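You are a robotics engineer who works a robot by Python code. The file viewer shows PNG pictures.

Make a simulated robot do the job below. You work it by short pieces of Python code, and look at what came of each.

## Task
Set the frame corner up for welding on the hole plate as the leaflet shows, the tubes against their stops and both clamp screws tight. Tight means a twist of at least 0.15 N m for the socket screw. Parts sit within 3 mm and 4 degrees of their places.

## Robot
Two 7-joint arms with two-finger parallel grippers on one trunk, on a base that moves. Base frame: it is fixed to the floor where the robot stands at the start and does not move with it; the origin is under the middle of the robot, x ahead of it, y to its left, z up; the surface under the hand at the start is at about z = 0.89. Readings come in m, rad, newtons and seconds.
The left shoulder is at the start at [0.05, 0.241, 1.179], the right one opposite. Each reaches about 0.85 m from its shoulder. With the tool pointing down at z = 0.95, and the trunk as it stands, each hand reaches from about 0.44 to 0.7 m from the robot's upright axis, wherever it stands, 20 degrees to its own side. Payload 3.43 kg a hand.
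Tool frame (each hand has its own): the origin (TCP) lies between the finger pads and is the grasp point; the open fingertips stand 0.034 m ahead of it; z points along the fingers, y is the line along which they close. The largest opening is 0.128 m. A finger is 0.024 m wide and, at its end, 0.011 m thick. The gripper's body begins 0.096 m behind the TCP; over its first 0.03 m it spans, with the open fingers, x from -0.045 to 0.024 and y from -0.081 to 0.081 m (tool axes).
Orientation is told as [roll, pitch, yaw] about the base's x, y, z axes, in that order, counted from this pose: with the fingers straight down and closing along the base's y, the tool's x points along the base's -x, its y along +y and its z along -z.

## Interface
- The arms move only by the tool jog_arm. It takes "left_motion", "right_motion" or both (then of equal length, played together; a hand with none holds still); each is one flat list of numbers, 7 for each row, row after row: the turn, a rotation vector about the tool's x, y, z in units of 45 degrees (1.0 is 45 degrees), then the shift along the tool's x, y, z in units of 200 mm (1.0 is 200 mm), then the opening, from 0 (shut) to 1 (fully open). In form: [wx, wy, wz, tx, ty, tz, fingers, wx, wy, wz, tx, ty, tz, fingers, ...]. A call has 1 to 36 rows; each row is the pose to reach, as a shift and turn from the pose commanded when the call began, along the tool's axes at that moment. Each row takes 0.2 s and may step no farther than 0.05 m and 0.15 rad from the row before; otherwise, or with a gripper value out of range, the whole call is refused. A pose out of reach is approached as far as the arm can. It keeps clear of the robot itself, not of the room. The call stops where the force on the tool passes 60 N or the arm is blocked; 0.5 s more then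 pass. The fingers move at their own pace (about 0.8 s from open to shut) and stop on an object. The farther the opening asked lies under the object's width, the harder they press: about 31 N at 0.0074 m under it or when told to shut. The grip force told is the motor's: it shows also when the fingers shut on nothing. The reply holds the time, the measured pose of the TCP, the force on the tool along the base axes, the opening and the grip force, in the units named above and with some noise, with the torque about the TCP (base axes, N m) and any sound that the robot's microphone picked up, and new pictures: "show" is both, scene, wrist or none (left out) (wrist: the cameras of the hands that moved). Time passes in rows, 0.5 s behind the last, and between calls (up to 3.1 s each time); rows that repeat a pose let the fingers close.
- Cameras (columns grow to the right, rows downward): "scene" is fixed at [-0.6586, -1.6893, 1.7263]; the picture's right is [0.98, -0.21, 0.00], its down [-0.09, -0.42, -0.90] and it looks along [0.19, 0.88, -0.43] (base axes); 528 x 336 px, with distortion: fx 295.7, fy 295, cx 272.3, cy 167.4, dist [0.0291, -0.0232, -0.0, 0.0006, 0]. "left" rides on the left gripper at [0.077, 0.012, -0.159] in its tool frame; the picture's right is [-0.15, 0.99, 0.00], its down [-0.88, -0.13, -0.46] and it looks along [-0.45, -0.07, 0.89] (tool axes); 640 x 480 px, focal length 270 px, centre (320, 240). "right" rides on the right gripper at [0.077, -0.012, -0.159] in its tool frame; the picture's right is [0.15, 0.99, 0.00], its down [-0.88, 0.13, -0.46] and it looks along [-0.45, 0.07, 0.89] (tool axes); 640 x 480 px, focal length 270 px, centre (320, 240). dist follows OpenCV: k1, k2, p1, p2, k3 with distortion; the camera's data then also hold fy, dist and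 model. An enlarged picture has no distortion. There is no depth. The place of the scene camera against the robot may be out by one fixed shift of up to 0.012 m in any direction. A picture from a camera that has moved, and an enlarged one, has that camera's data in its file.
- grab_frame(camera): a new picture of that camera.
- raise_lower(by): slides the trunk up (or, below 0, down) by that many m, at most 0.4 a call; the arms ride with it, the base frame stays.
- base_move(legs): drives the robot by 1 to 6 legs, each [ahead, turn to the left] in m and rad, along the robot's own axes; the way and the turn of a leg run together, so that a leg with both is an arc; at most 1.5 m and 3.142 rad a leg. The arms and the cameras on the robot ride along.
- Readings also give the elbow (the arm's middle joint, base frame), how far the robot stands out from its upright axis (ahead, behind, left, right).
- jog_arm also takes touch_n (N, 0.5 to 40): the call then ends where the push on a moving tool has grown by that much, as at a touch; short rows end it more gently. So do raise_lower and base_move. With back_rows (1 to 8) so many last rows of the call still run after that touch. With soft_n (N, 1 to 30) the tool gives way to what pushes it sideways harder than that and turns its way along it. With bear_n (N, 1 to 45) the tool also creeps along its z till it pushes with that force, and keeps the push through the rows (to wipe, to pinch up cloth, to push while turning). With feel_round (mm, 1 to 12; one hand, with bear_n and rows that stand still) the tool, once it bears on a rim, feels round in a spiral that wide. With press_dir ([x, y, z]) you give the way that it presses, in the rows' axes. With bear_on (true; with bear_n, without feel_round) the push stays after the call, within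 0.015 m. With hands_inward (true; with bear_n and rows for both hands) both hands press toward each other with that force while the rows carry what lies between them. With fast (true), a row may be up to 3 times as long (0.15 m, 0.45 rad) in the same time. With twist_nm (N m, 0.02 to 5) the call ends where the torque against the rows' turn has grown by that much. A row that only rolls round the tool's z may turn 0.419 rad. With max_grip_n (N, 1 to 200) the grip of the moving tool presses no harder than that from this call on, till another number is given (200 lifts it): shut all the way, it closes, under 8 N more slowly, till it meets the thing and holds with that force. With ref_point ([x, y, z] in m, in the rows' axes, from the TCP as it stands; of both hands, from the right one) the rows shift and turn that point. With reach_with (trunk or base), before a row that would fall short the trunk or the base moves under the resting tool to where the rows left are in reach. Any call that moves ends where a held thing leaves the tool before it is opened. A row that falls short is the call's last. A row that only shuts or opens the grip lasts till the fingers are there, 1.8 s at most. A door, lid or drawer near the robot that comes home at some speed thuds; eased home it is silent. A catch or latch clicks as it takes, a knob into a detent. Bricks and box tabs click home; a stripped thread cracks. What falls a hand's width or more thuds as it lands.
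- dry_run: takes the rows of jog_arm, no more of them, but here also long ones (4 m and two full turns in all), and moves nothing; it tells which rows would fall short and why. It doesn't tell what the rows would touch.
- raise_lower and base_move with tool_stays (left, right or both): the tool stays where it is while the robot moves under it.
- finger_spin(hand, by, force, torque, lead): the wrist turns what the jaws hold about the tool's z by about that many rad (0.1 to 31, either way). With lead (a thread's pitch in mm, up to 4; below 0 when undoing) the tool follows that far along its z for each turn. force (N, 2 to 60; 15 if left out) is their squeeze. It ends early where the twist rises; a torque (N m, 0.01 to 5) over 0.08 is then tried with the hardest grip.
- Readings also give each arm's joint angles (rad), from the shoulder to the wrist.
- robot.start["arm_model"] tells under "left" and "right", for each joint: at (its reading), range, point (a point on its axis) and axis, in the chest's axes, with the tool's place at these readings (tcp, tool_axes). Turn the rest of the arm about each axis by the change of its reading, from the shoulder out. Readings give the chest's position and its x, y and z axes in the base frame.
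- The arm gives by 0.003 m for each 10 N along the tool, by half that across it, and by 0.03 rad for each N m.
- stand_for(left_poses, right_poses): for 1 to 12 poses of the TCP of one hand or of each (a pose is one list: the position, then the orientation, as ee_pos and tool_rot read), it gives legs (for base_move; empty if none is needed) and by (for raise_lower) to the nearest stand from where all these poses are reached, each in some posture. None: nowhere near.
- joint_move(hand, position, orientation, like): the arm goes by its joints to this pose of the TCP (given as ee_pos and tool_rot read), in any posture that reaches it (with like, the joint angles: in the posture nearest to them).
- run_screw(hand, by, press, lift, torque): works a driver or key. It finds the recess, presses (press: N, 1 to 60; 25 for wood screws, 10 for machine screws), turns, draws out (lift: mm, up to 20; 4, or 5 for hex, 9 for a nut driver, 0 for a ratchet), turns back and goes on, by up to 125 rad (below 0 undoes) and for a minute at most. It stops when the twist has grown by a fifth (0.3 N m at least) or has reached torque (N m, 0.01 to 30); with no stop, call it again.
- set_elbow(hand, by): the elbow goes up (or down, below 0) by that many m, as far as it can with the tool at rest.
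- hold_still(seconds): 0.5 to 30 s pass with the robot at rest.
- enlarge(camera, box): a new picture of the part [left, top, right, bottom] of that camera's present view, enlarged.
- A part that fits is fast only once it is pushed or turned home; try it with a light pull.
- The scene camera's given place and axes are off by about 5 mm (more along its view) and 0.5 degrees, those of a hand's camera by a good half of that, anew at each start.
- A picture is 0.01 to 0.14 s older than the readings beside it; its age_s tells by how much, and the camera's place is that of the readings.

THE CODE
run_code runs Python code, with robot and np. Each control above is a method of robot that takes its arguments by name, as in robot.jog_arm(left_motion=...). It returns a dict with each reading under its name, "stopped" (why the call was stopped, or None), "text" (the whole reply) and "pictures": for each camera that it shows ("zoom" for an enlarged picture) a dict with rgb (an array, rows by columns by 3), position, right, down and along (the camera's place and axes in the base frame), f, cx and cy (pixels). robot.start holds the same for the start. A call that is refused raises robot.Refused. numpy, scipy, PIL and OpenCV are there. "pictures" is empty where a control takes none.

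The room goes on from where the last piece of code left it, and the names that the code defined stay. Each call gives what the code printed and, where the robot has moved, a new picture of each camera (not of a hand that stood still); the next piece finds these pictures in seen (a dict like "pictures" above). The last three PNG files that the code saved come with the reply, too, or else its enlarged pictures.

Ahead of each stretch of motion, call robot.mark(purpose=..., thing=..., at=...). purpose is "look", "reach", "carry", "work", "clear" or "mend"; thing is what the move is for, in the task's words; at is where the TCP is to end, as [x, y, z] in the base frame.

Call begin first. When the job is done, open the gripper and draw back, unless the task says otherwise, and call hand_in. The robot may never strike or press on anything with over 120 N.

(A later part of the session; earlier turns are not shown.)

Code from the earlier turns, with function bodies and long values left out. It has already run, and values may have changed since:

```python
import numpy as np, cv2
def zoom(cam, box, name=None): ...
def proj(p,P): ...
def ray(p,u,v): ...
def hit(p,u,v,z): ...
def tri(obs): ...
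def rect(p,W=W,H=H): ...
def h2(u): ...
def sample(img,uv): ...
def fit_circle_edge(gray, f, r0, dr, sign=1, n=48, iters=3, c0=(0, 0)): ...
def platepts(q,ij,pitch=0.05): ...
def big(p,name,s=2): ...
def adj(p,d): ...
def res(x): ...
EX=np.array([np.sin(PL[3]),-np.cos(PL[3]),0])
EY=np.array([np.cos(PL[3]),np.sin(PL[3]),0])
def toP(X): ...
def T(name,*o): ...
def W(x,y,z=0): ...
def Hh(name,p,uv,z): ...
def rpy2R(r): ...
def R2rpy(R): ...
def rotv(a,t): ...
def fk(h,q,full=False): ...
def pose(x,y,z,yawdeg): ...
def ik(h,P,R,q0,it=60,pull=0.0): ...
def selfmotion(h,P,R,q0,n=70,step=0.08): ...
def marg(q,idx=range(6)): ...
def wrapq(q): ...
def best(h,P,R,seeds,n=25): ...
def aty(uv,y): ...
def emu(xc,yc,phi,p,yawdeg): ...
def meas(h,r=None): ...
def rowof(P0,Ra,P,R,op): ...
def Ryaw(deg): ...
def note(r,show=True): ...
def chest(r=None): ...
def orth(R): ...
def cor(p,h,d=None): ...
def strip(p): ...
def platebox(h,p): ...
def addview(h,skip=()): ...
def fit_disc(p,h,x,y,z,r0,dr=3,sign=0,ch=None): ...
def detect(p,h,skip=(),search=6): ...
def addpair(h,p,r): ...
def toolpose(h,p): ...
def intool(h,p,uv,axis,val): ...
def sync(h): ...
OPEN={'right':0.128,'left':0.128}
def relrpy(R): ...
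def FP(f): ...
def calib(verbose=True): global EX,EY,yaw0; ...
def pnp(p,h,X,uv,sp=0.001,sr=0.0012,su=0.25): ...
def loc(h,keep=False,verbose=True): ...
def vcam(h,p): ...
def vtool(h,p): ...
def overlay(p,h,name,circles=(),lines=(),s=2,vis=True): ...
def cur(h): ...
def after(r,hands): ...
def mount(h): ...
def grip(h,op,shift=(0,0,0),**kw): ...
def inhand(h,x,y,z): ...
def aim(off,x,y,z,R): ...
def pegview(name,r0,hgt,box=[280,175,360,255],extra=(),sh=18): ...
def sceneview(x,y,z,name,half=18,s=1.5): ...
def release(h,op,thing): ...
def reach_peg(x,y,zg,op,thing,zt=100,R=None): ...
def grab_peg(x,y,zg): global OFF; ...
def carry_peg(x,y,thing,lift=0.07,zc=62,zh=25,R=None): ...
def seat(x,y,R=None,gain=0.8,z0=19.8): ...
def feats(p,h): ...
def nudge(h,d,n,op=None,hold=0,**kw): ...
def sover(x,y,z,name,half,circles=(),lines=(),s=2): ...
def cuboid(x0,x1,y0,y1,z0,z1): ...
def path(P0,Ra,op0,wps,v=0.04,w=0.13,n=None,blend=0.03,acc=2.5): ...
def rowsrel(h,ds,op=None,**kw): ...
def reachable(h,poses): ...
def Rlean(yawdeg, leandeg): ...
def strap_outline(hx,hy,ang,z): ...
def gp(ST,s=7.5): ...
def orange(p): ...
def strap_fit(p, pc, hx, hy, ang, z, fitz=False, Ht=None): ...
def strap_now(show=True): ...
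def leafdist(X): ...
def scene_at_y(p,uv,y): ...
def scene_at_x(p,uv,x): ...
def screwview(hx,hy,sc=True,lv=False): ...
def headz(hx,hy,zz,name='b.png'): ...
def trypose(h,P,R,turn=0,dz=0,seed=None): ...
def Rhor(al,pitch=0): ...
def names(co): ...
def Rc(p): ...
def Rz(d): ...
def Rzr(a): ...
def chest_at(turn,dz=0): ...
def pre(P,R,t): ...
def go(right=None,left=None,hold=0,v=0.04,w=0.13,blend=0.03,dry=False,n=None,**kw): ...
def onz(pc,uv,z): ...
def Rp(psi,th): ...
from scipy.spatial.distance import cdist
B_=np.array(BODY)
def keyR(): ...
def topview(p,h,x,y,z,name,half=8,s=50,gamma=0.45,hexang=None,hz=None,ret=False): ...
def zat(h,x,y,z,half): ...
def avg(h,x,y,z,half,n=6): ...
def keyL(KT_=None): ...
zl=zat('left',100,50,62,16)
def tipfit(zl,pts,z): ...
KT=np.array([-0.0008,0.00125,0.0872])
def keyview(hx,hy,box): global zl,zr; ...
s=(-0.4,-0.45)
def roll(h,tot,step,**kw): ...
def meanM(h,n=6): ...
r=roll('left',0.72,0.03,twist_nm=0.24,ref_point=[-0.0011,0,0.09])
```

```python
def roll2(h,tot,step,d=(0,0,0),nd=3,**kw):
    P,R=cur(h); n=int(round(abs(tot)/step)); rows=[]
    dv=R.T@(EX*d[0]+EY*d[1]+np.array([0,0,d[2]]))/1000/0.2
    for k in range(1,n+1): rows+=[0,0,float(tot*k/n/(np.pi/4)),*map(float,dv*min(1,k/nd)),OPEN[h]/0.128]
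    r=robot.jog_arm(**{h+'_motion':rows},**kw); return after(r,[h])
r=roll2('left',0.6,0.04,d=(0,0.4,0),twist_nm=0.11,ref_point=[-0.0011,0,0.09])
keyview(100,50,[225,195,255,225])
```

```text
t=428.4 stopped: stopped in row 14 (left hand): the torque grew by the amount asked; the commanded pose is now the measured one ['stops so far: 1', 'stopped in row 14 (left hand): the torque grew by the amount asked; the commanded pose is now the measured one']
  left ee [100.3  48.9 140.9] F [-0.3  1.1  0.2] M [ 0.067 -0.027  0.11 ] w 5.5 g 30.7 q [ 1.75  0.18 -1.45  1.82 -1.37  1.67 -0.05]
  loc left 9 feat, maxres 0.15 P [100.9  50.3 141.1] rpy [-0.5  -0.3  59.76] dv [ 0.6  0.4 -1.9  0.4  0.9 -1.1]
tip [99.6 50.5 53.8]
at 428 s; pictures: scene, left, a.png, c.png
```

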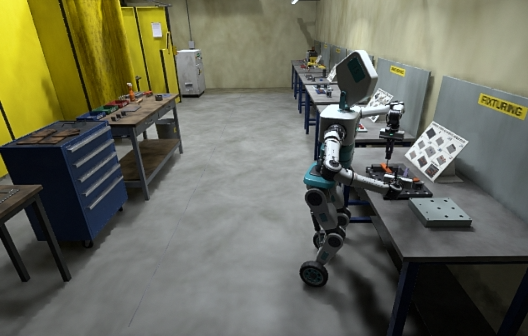

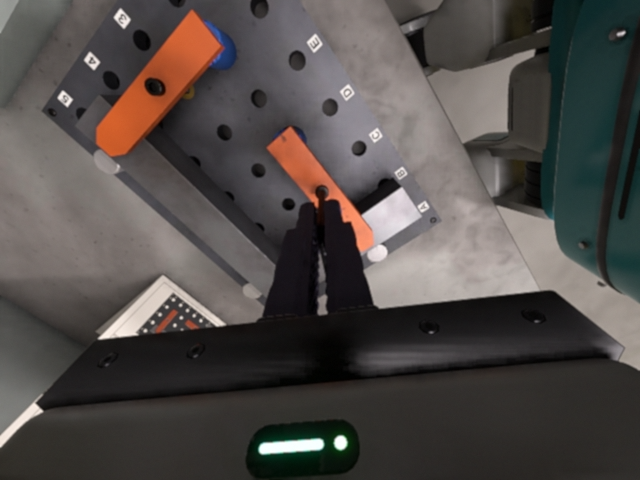

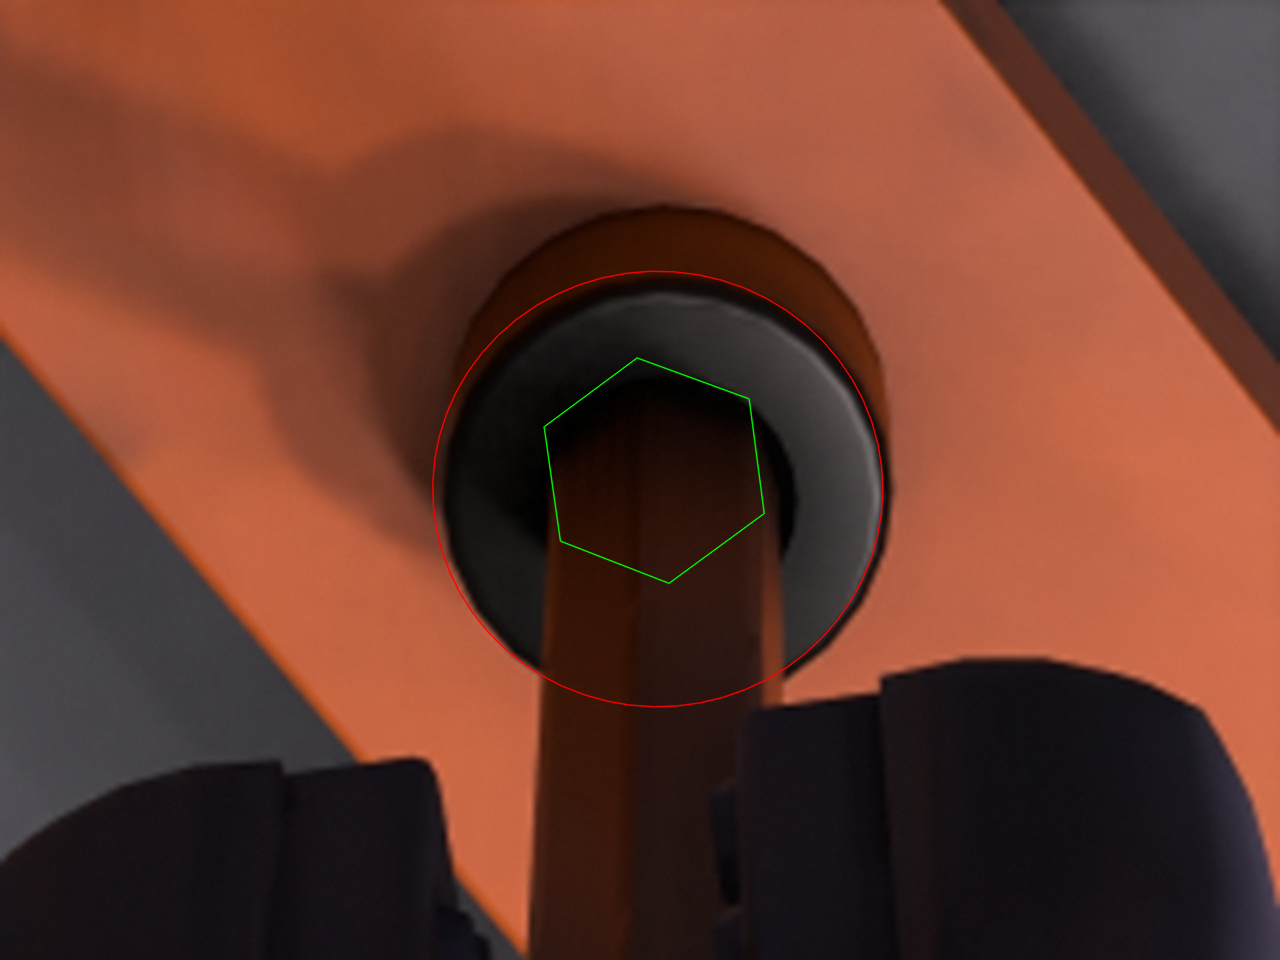

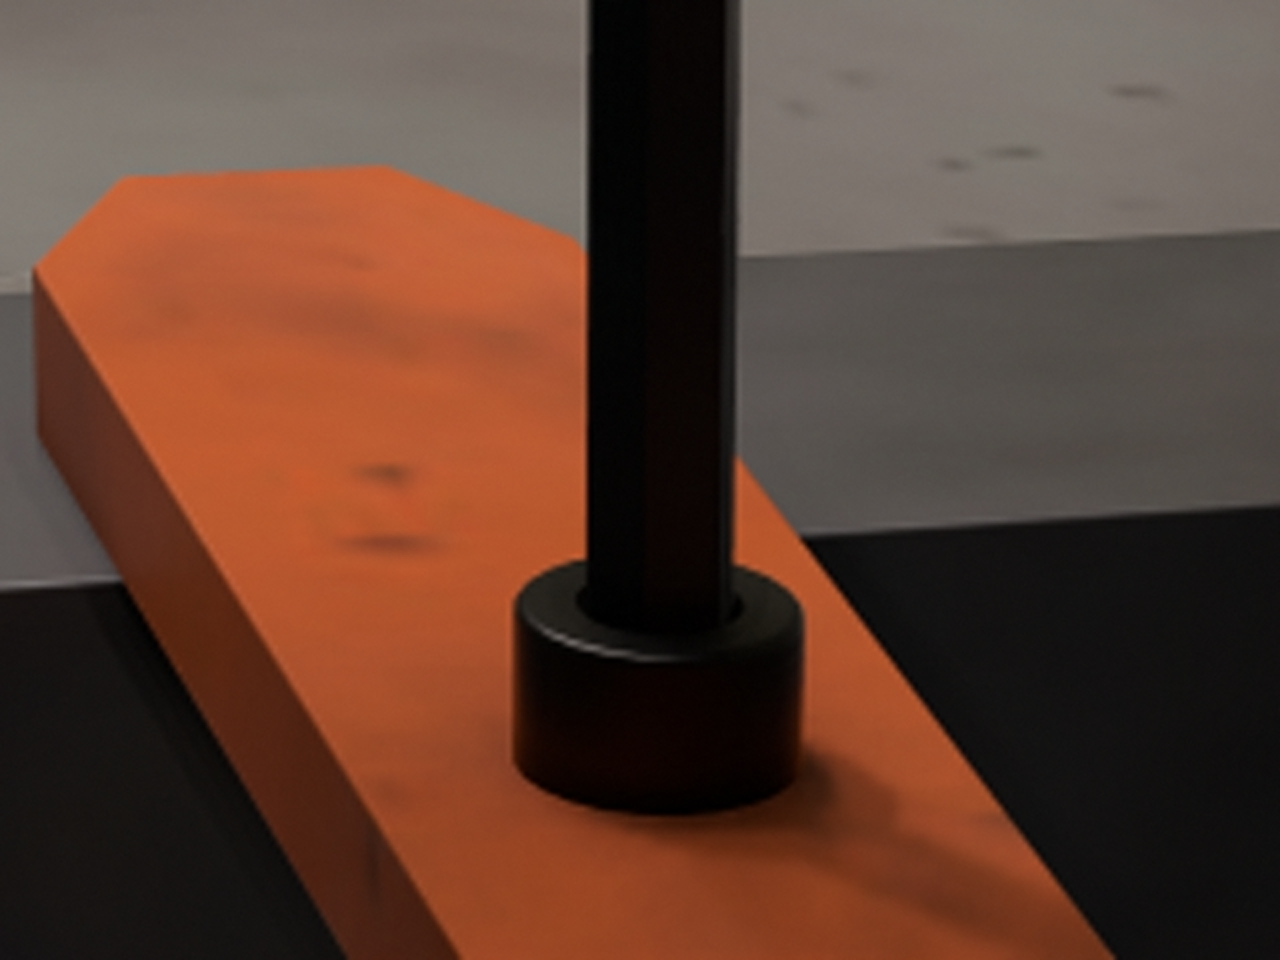

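```python
r=roll2('left',0.16,0.04,twist_nm=0.25,ref_point=[-0.0011,0,0.09])
r2=robot.hold_still(seconds=0.5); print(r2['left_moment'],r2['left_force'],r2['left_width'])
keyview(100,50,[225,195,255,225])
```

```text
t=430.1 stopped: None ['stops so far: 1']
  left ee [100.2  49.1 140.9] F [-0.6  0.7  0. ] M [ 0.071 -0.046  0.28 ] w 5.6 g 31.2 q [ 1.74  0.18 -1.44  1.83 -1.38  1.68 -0.2 ]
  loc left 9 feat, maxres 0.11 P [100.8  50.4 140.9] rpy [-0.69 -0.28 51.21] dv [ 0.6  1.6 -0.4 -0.4  2.7 -3.7]
[-0.03, -0.04, 0.31] [0.0, -0.2, 0.9] 0.0056
tip [99.7 51.1 53.7]
at 431 s; pictures: scene, right, left, a.png, c.png
```

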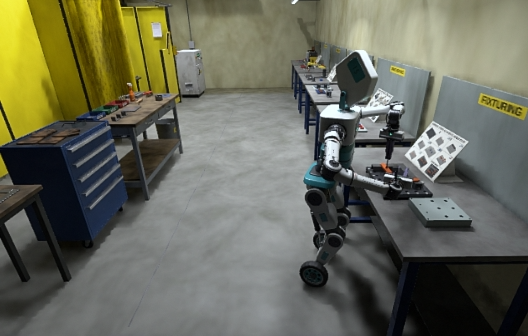

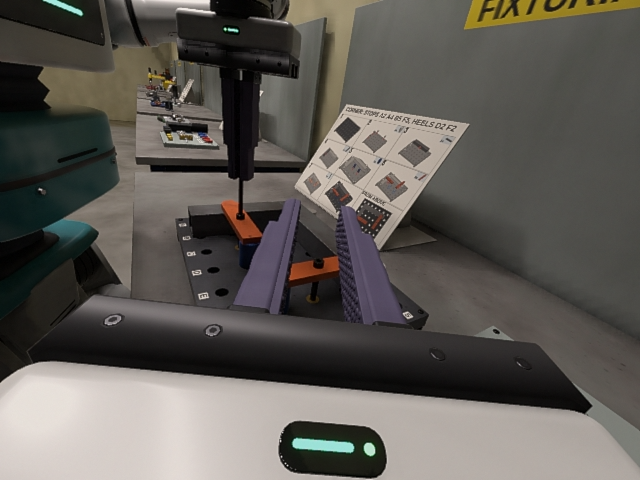

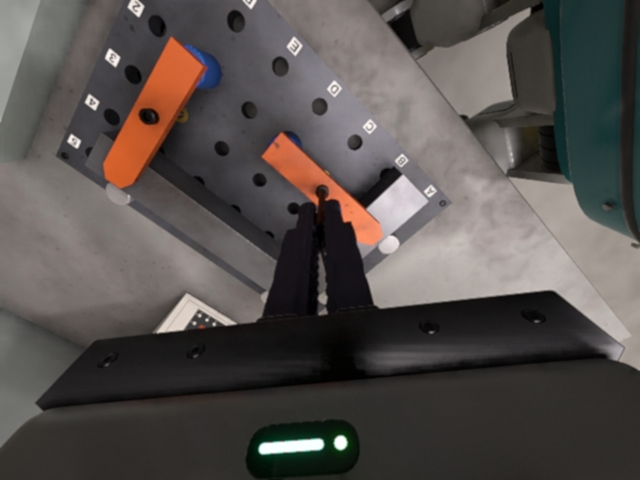

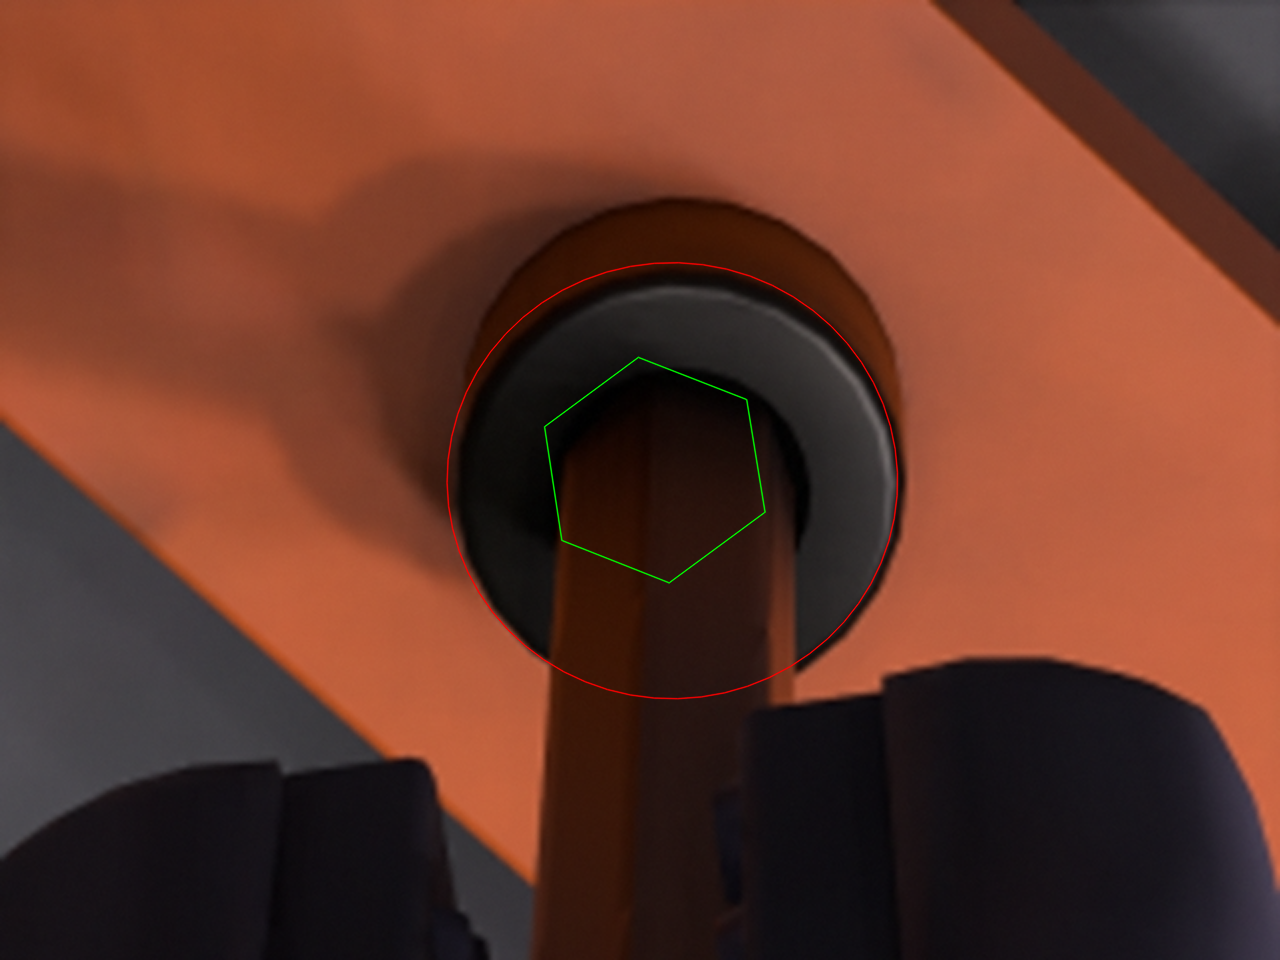

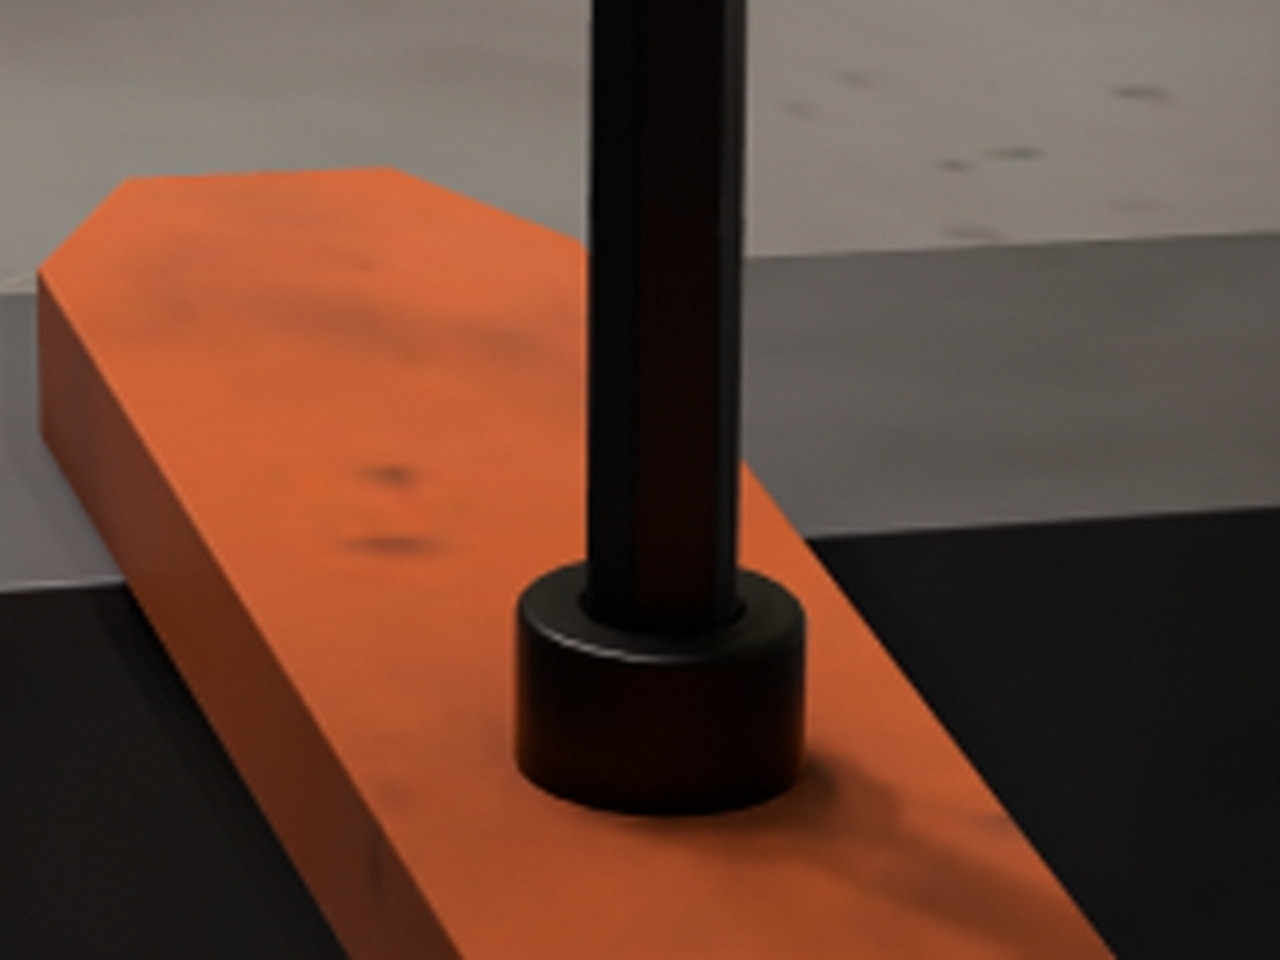

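```python
R2=Ryaw(179); P2=aim(KT,250,100,63,R2)
robot.mark(purpose='carry',thing='hex key',at=list(P2))
rows=[]
for a_,z_ in [(-0.05,0),(-0.10,0),(-0.11,1.5),(-0.11,4),(-0.11,8),(-0.11,13)]: rows+=[0,0,a_/(np.pi/4),0,0,-z_/200,0]
r=robot.jog_arm(left_motion=rows,touch_n=7); after(r,['left'])
keyview(100,50,[225,195,255,225])
topview(zl,'left',100,50,57.5,'b.png')
```

```text
t=432.2 stopped: None ['stops so far: 1']
  left ee [ 99.1  48.9 153.7] F [ 0.3  0.8 -0.1] M [ 0.018 -0.037 -0.03 ] w 5.4 g 31.3 q [ 1.76  0.17 -1.43  1.81 -1.35  1.69 -0.11]
  loc left 9 feat, maxres 0.14 P [100.7  50.1 153.9] rpy [-0.51 -0.11 56.63] dv [-0.8  0.8 -0.6 -0.3  0.2 -0.7]
tip [99.6 50.2 66.7]
at 432 s; pictures: scene, left, a.png, c.png, b.png
```

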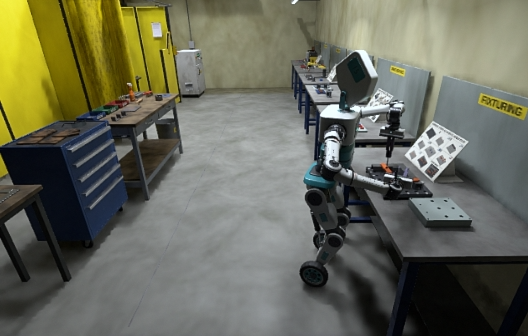

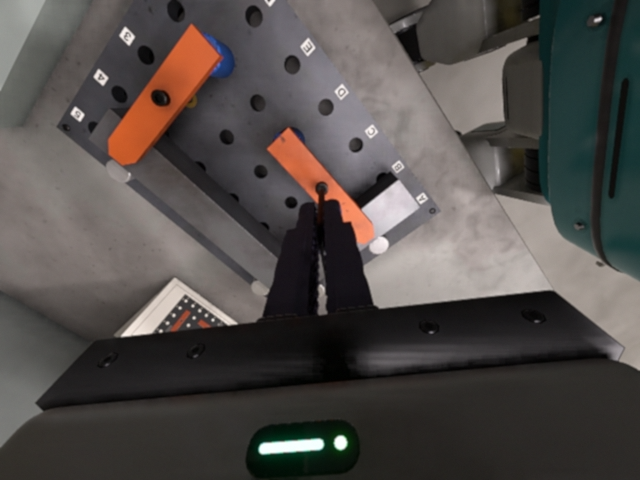

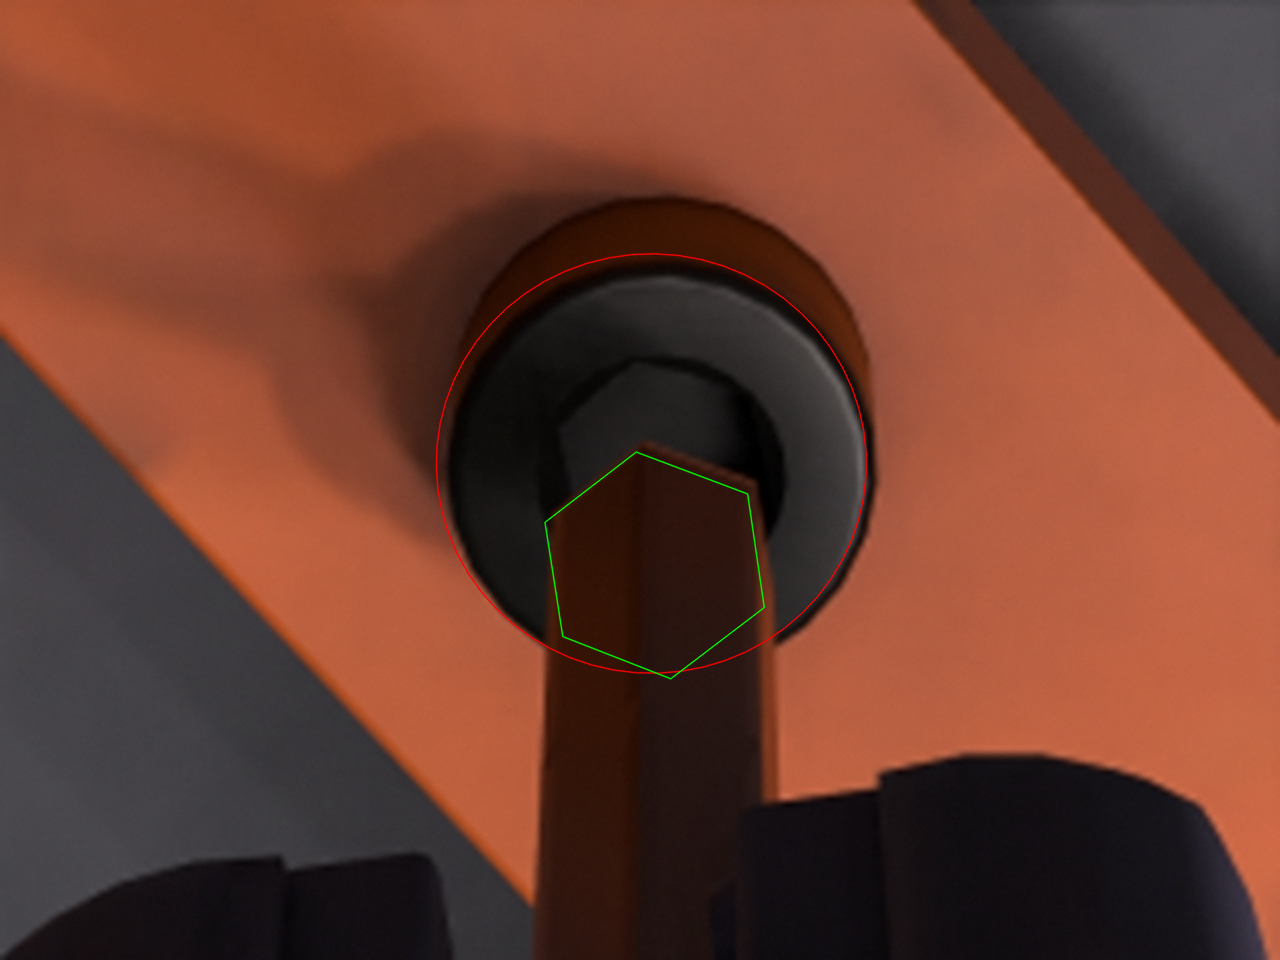

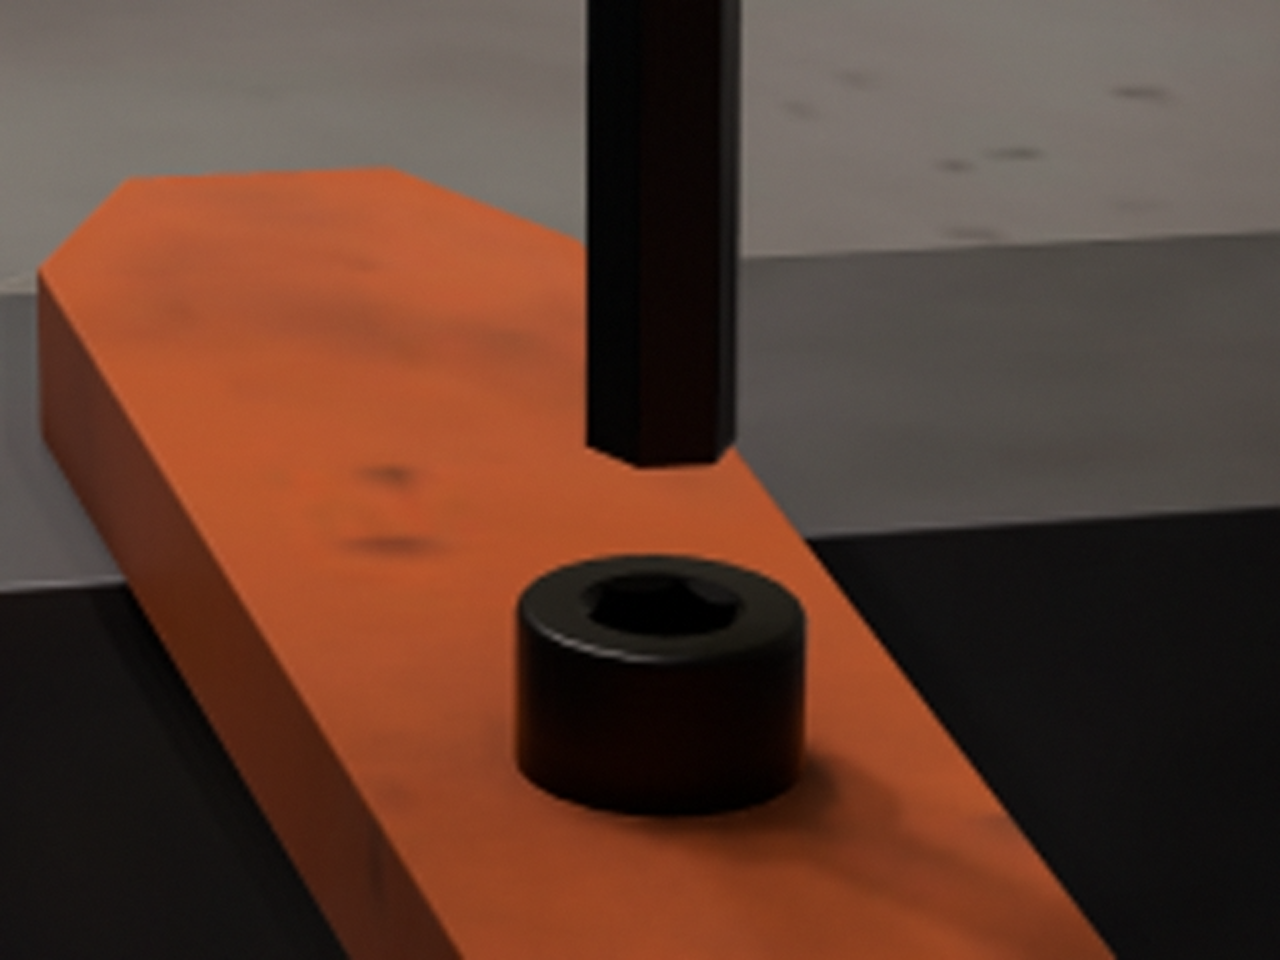

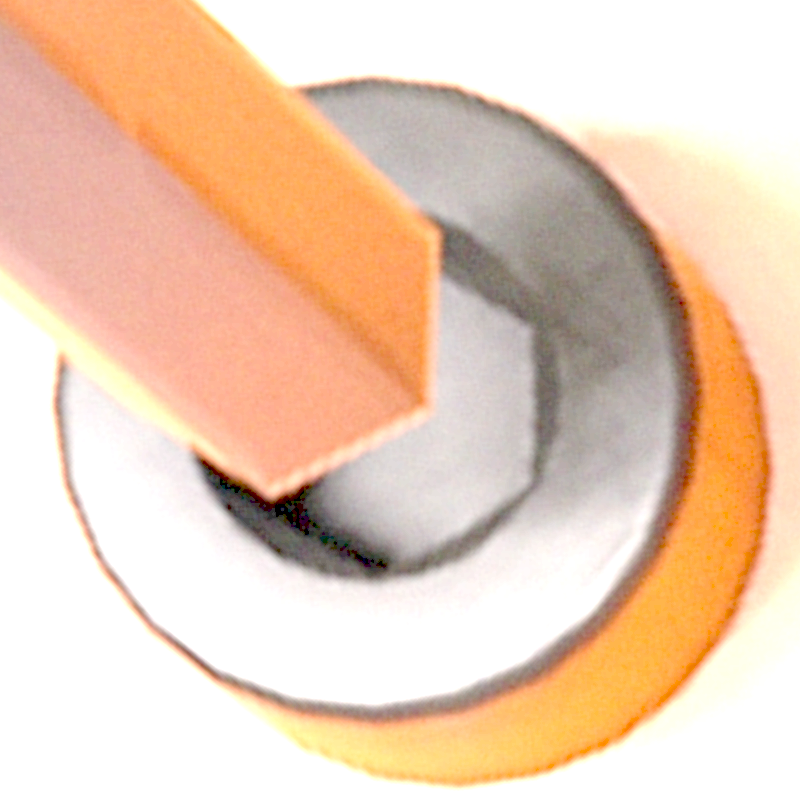

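```python
KT=np.array([-0.00055,0.0014,0.0872]); KE=np.array([-0.0004,0.0011,0.0872])
R2=Ryaw(178.5); P2=aim(KE,250,100,62.5,R2)
wl=[(aim(KE,125,58,84,Ryaw(75)),Ryaw(75),0.0),(aim(KE,250,100,86,R2),R2,0.0),(P2,R2,0.0)]
print(go(left=wl,v=0.03,blend=0.012,dry=True))
pl=path(*cur('left'),0,wl,0.03,0.13,blend=0.012); Pr,Rr_=cur('right')
print(len(pl),[int(1000*cdist(Pr+B_@Rr_.T,b[0]+np.vstack([B_,[KE,KE*0.7]])@b[1].T).min()) for b in pl])
r=go(left=wl,v=0.03,blend=0.012,hold=1)
keyview(250,100,[304,250,334,280])
```

```text
every row is in reach
22 [170, 169, 170, 166, 152, 139, 126, 113, 102, 92, 84, 79, 76, 70, 67, 65, 59, 54, 51, 46, 47, 47]
t=436.9 stopped: None ['stops so far: 1']
  left ee [249.1  97.9 148.8] F [-0.4 -0.7  0.3] M [-0.015 -0.024  0.05 ] w 5.4 g 31.0 q [ 1.85 -0.29 -1.63  0.95 -1.28  1.62  1.59]
  loc left 5 feat, maxres 0.07 P [247.3  99.1 149. ] rpy [-2.2000e-01  1.4000e-01  1.7843e+02] dv [-0.7  1.3 -1.6 -0.2 -0.3 -0.3]
tip [248.4  98.8  61.8]
at 437 s; pictures: scene, right, left, a.png, c.png
```

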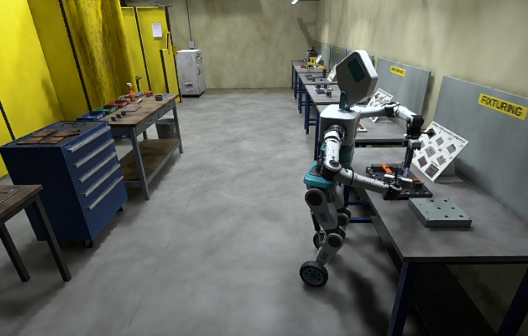

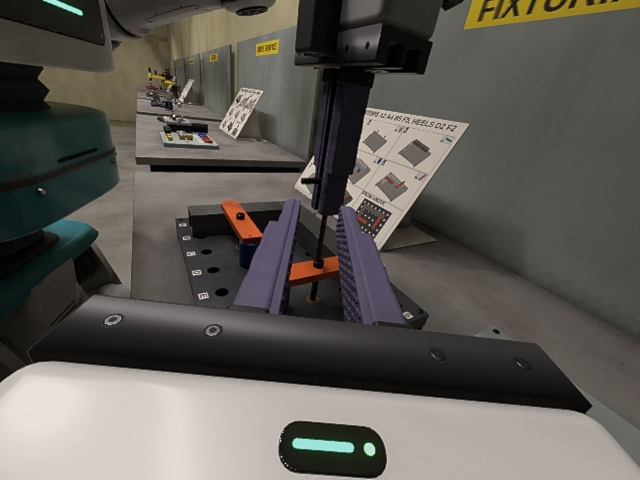

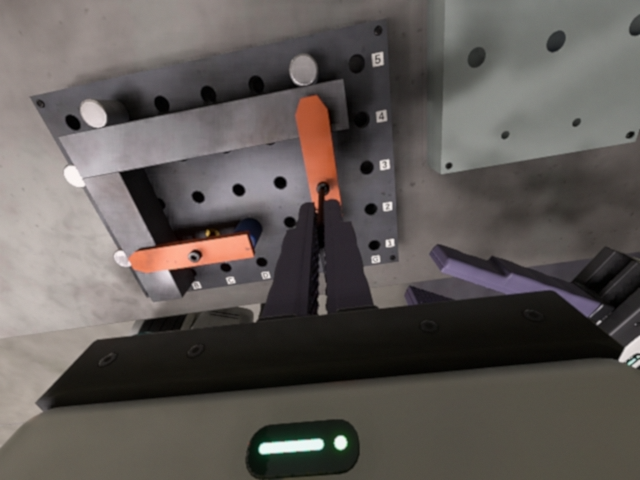

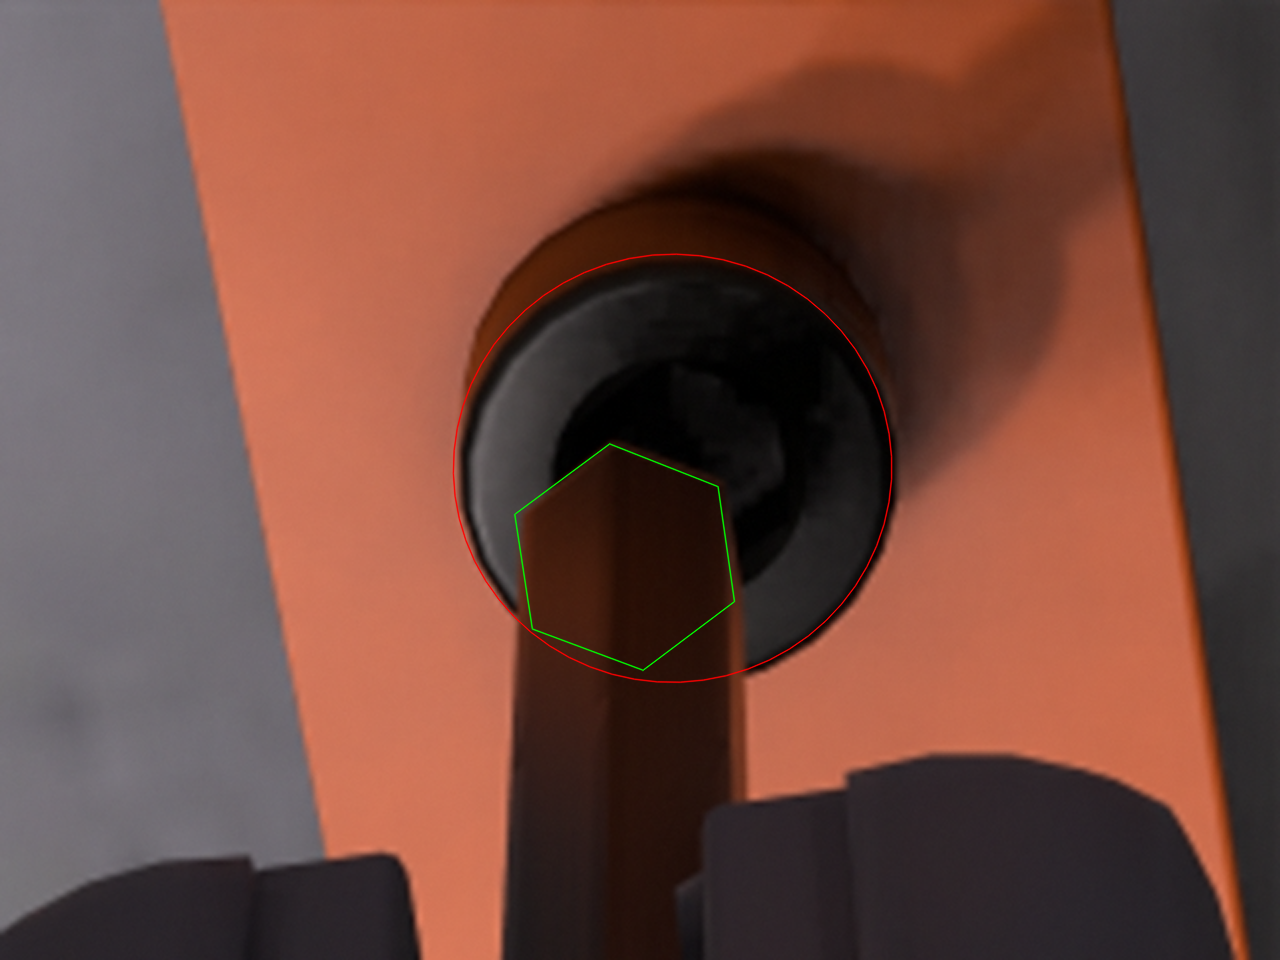

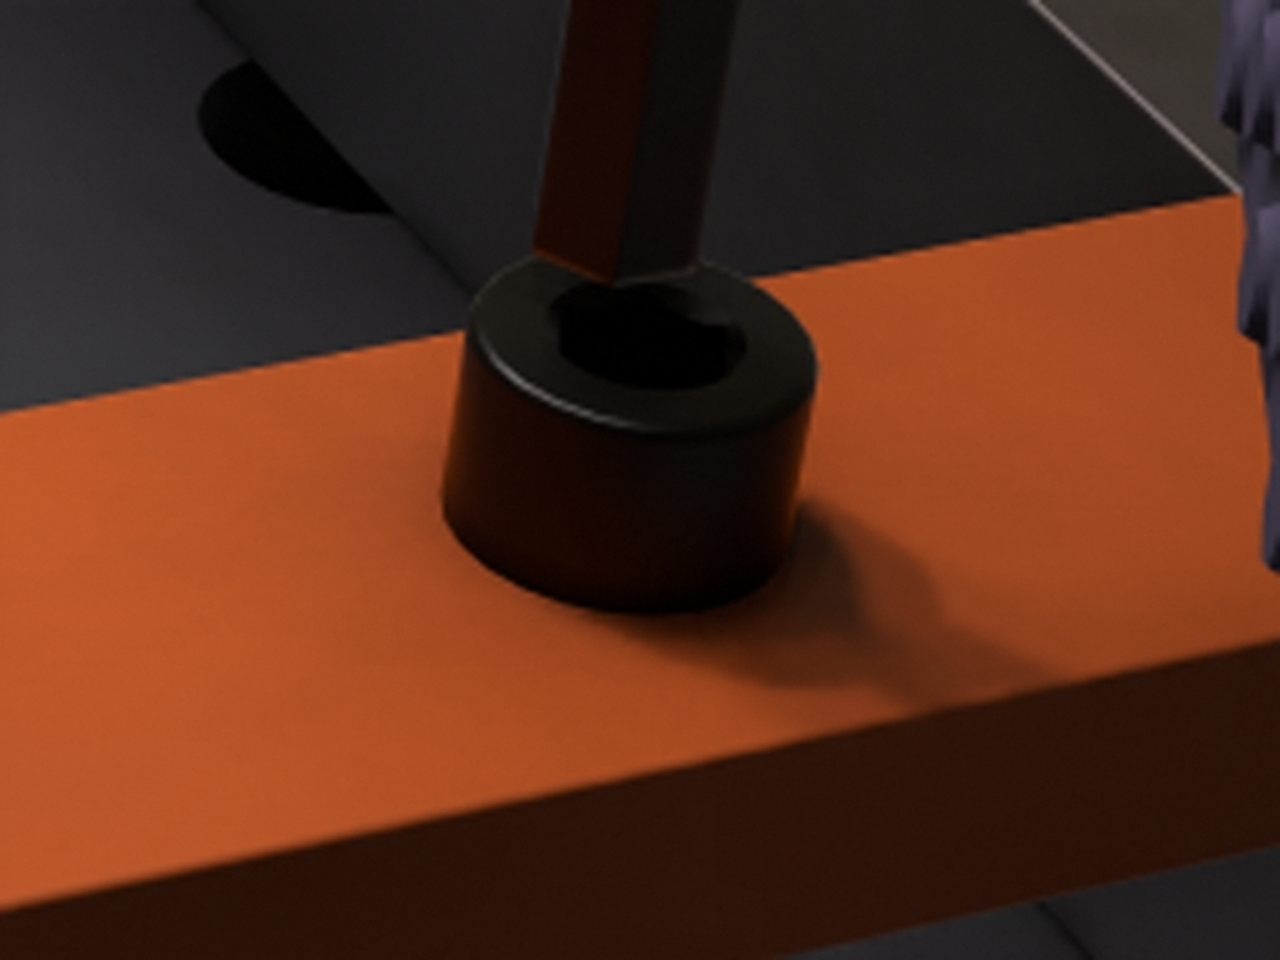

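```python
r=nudge('left',(0.8,0.8,-2.5),2,hold=1)
keyview(250,100,[304,250,334,280])
```

```text
t=437.6 stopped: None ['stops so far: 1']
  left ee [248.   98.9 146.7] F [-0.  -0.8  0. ] M [0.01  0.002 0.01 ] w 5.4 g 31.3 q [ 1.85 -0.29 -1.63  0.96 -1.28  1.61  1.59]
  loc left 5 feat, maxres 0.14 P [247.6  99.  146.2] rpy [-2.4000e-01  1.5000e-01  1.7841e+02] dv [-0.6 -0.3 -1.7  0.3 -0.4  0.3]
tip [248.7  98.6  59. ]
at 438 s; pictures: scene, a.png, c.png
```

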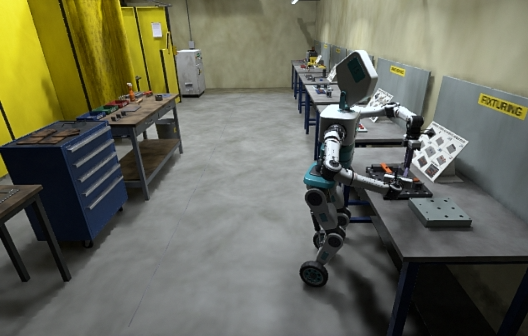

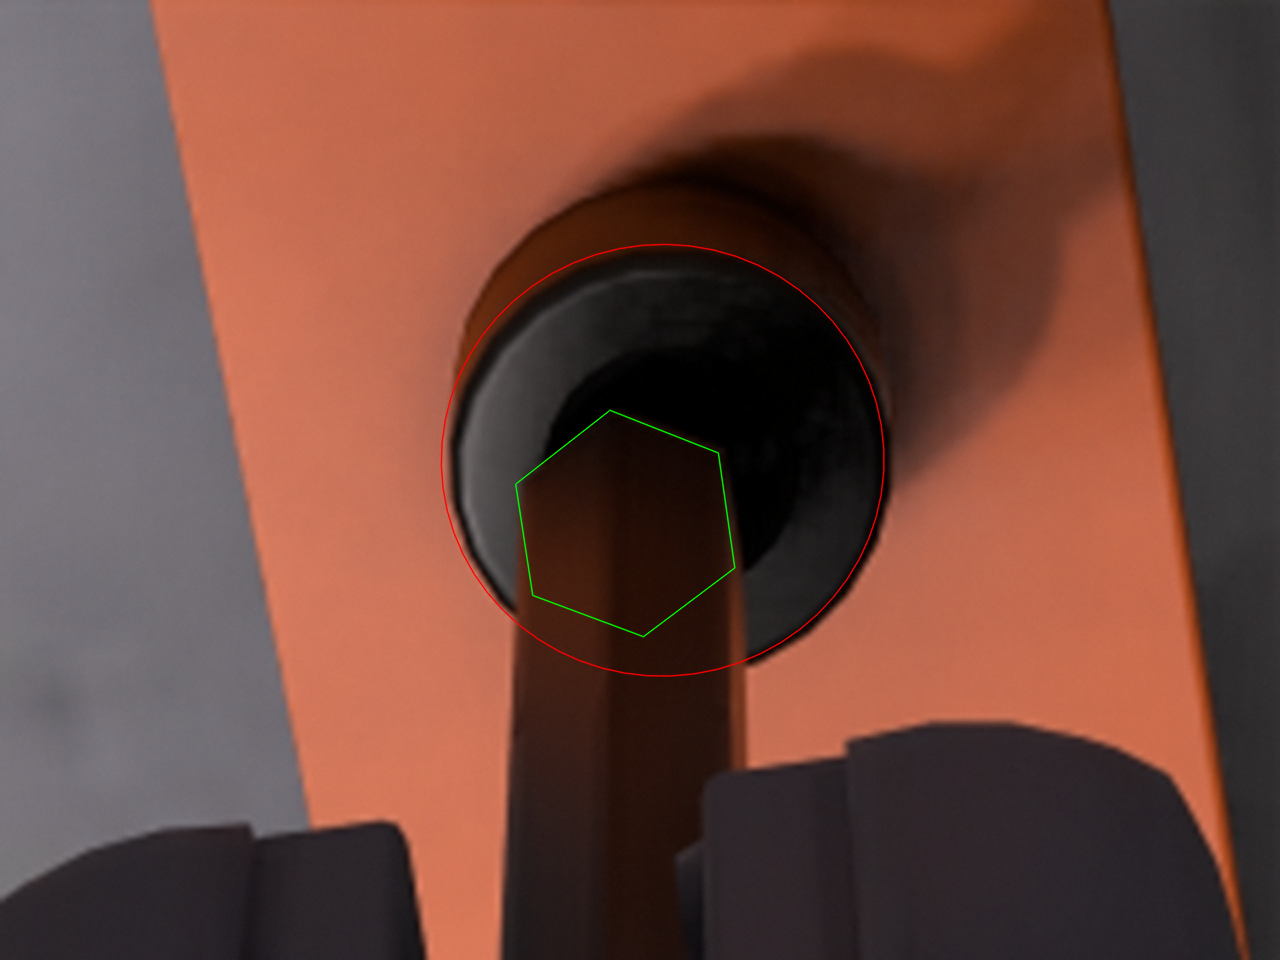

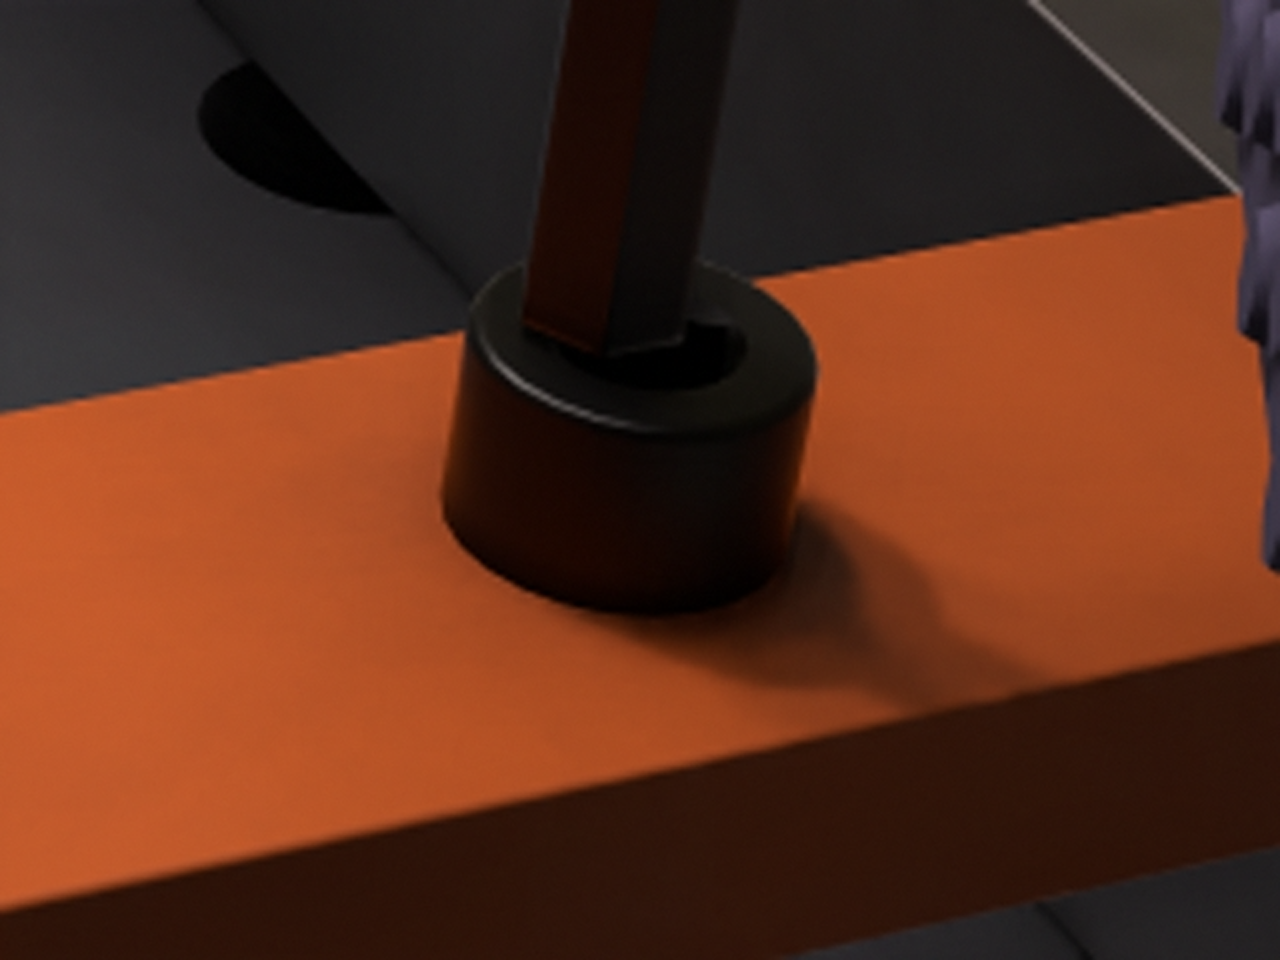

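```python
r=nudge('left',(0.9,1.3,0.0),2,hold=1)
keyview(250,100,[304,250,334,280])
```

```text
t=438.4 stopped: None ['stops so far: 1']
  left ee [250.  102.6 147.3] F [-0.4 -0.6  0.6] M [-0.029 -0.006  0.01 ] w 5.4 g 31.4 q [ 1.85 -0.29 -1.63  0.94 -1.28  1.62  1.58]
  loc left 6 feat, maxres 0.15 P [248.1 101.6 147.1] rpy [ -0.22   0.21 178.39] dv [ 0.1 -0.2 -0.8  0.1 -0.8  0.7]
tip [249.2 101.3  59.9]
at 438 s; pictures: scene, a.png, c.png
```

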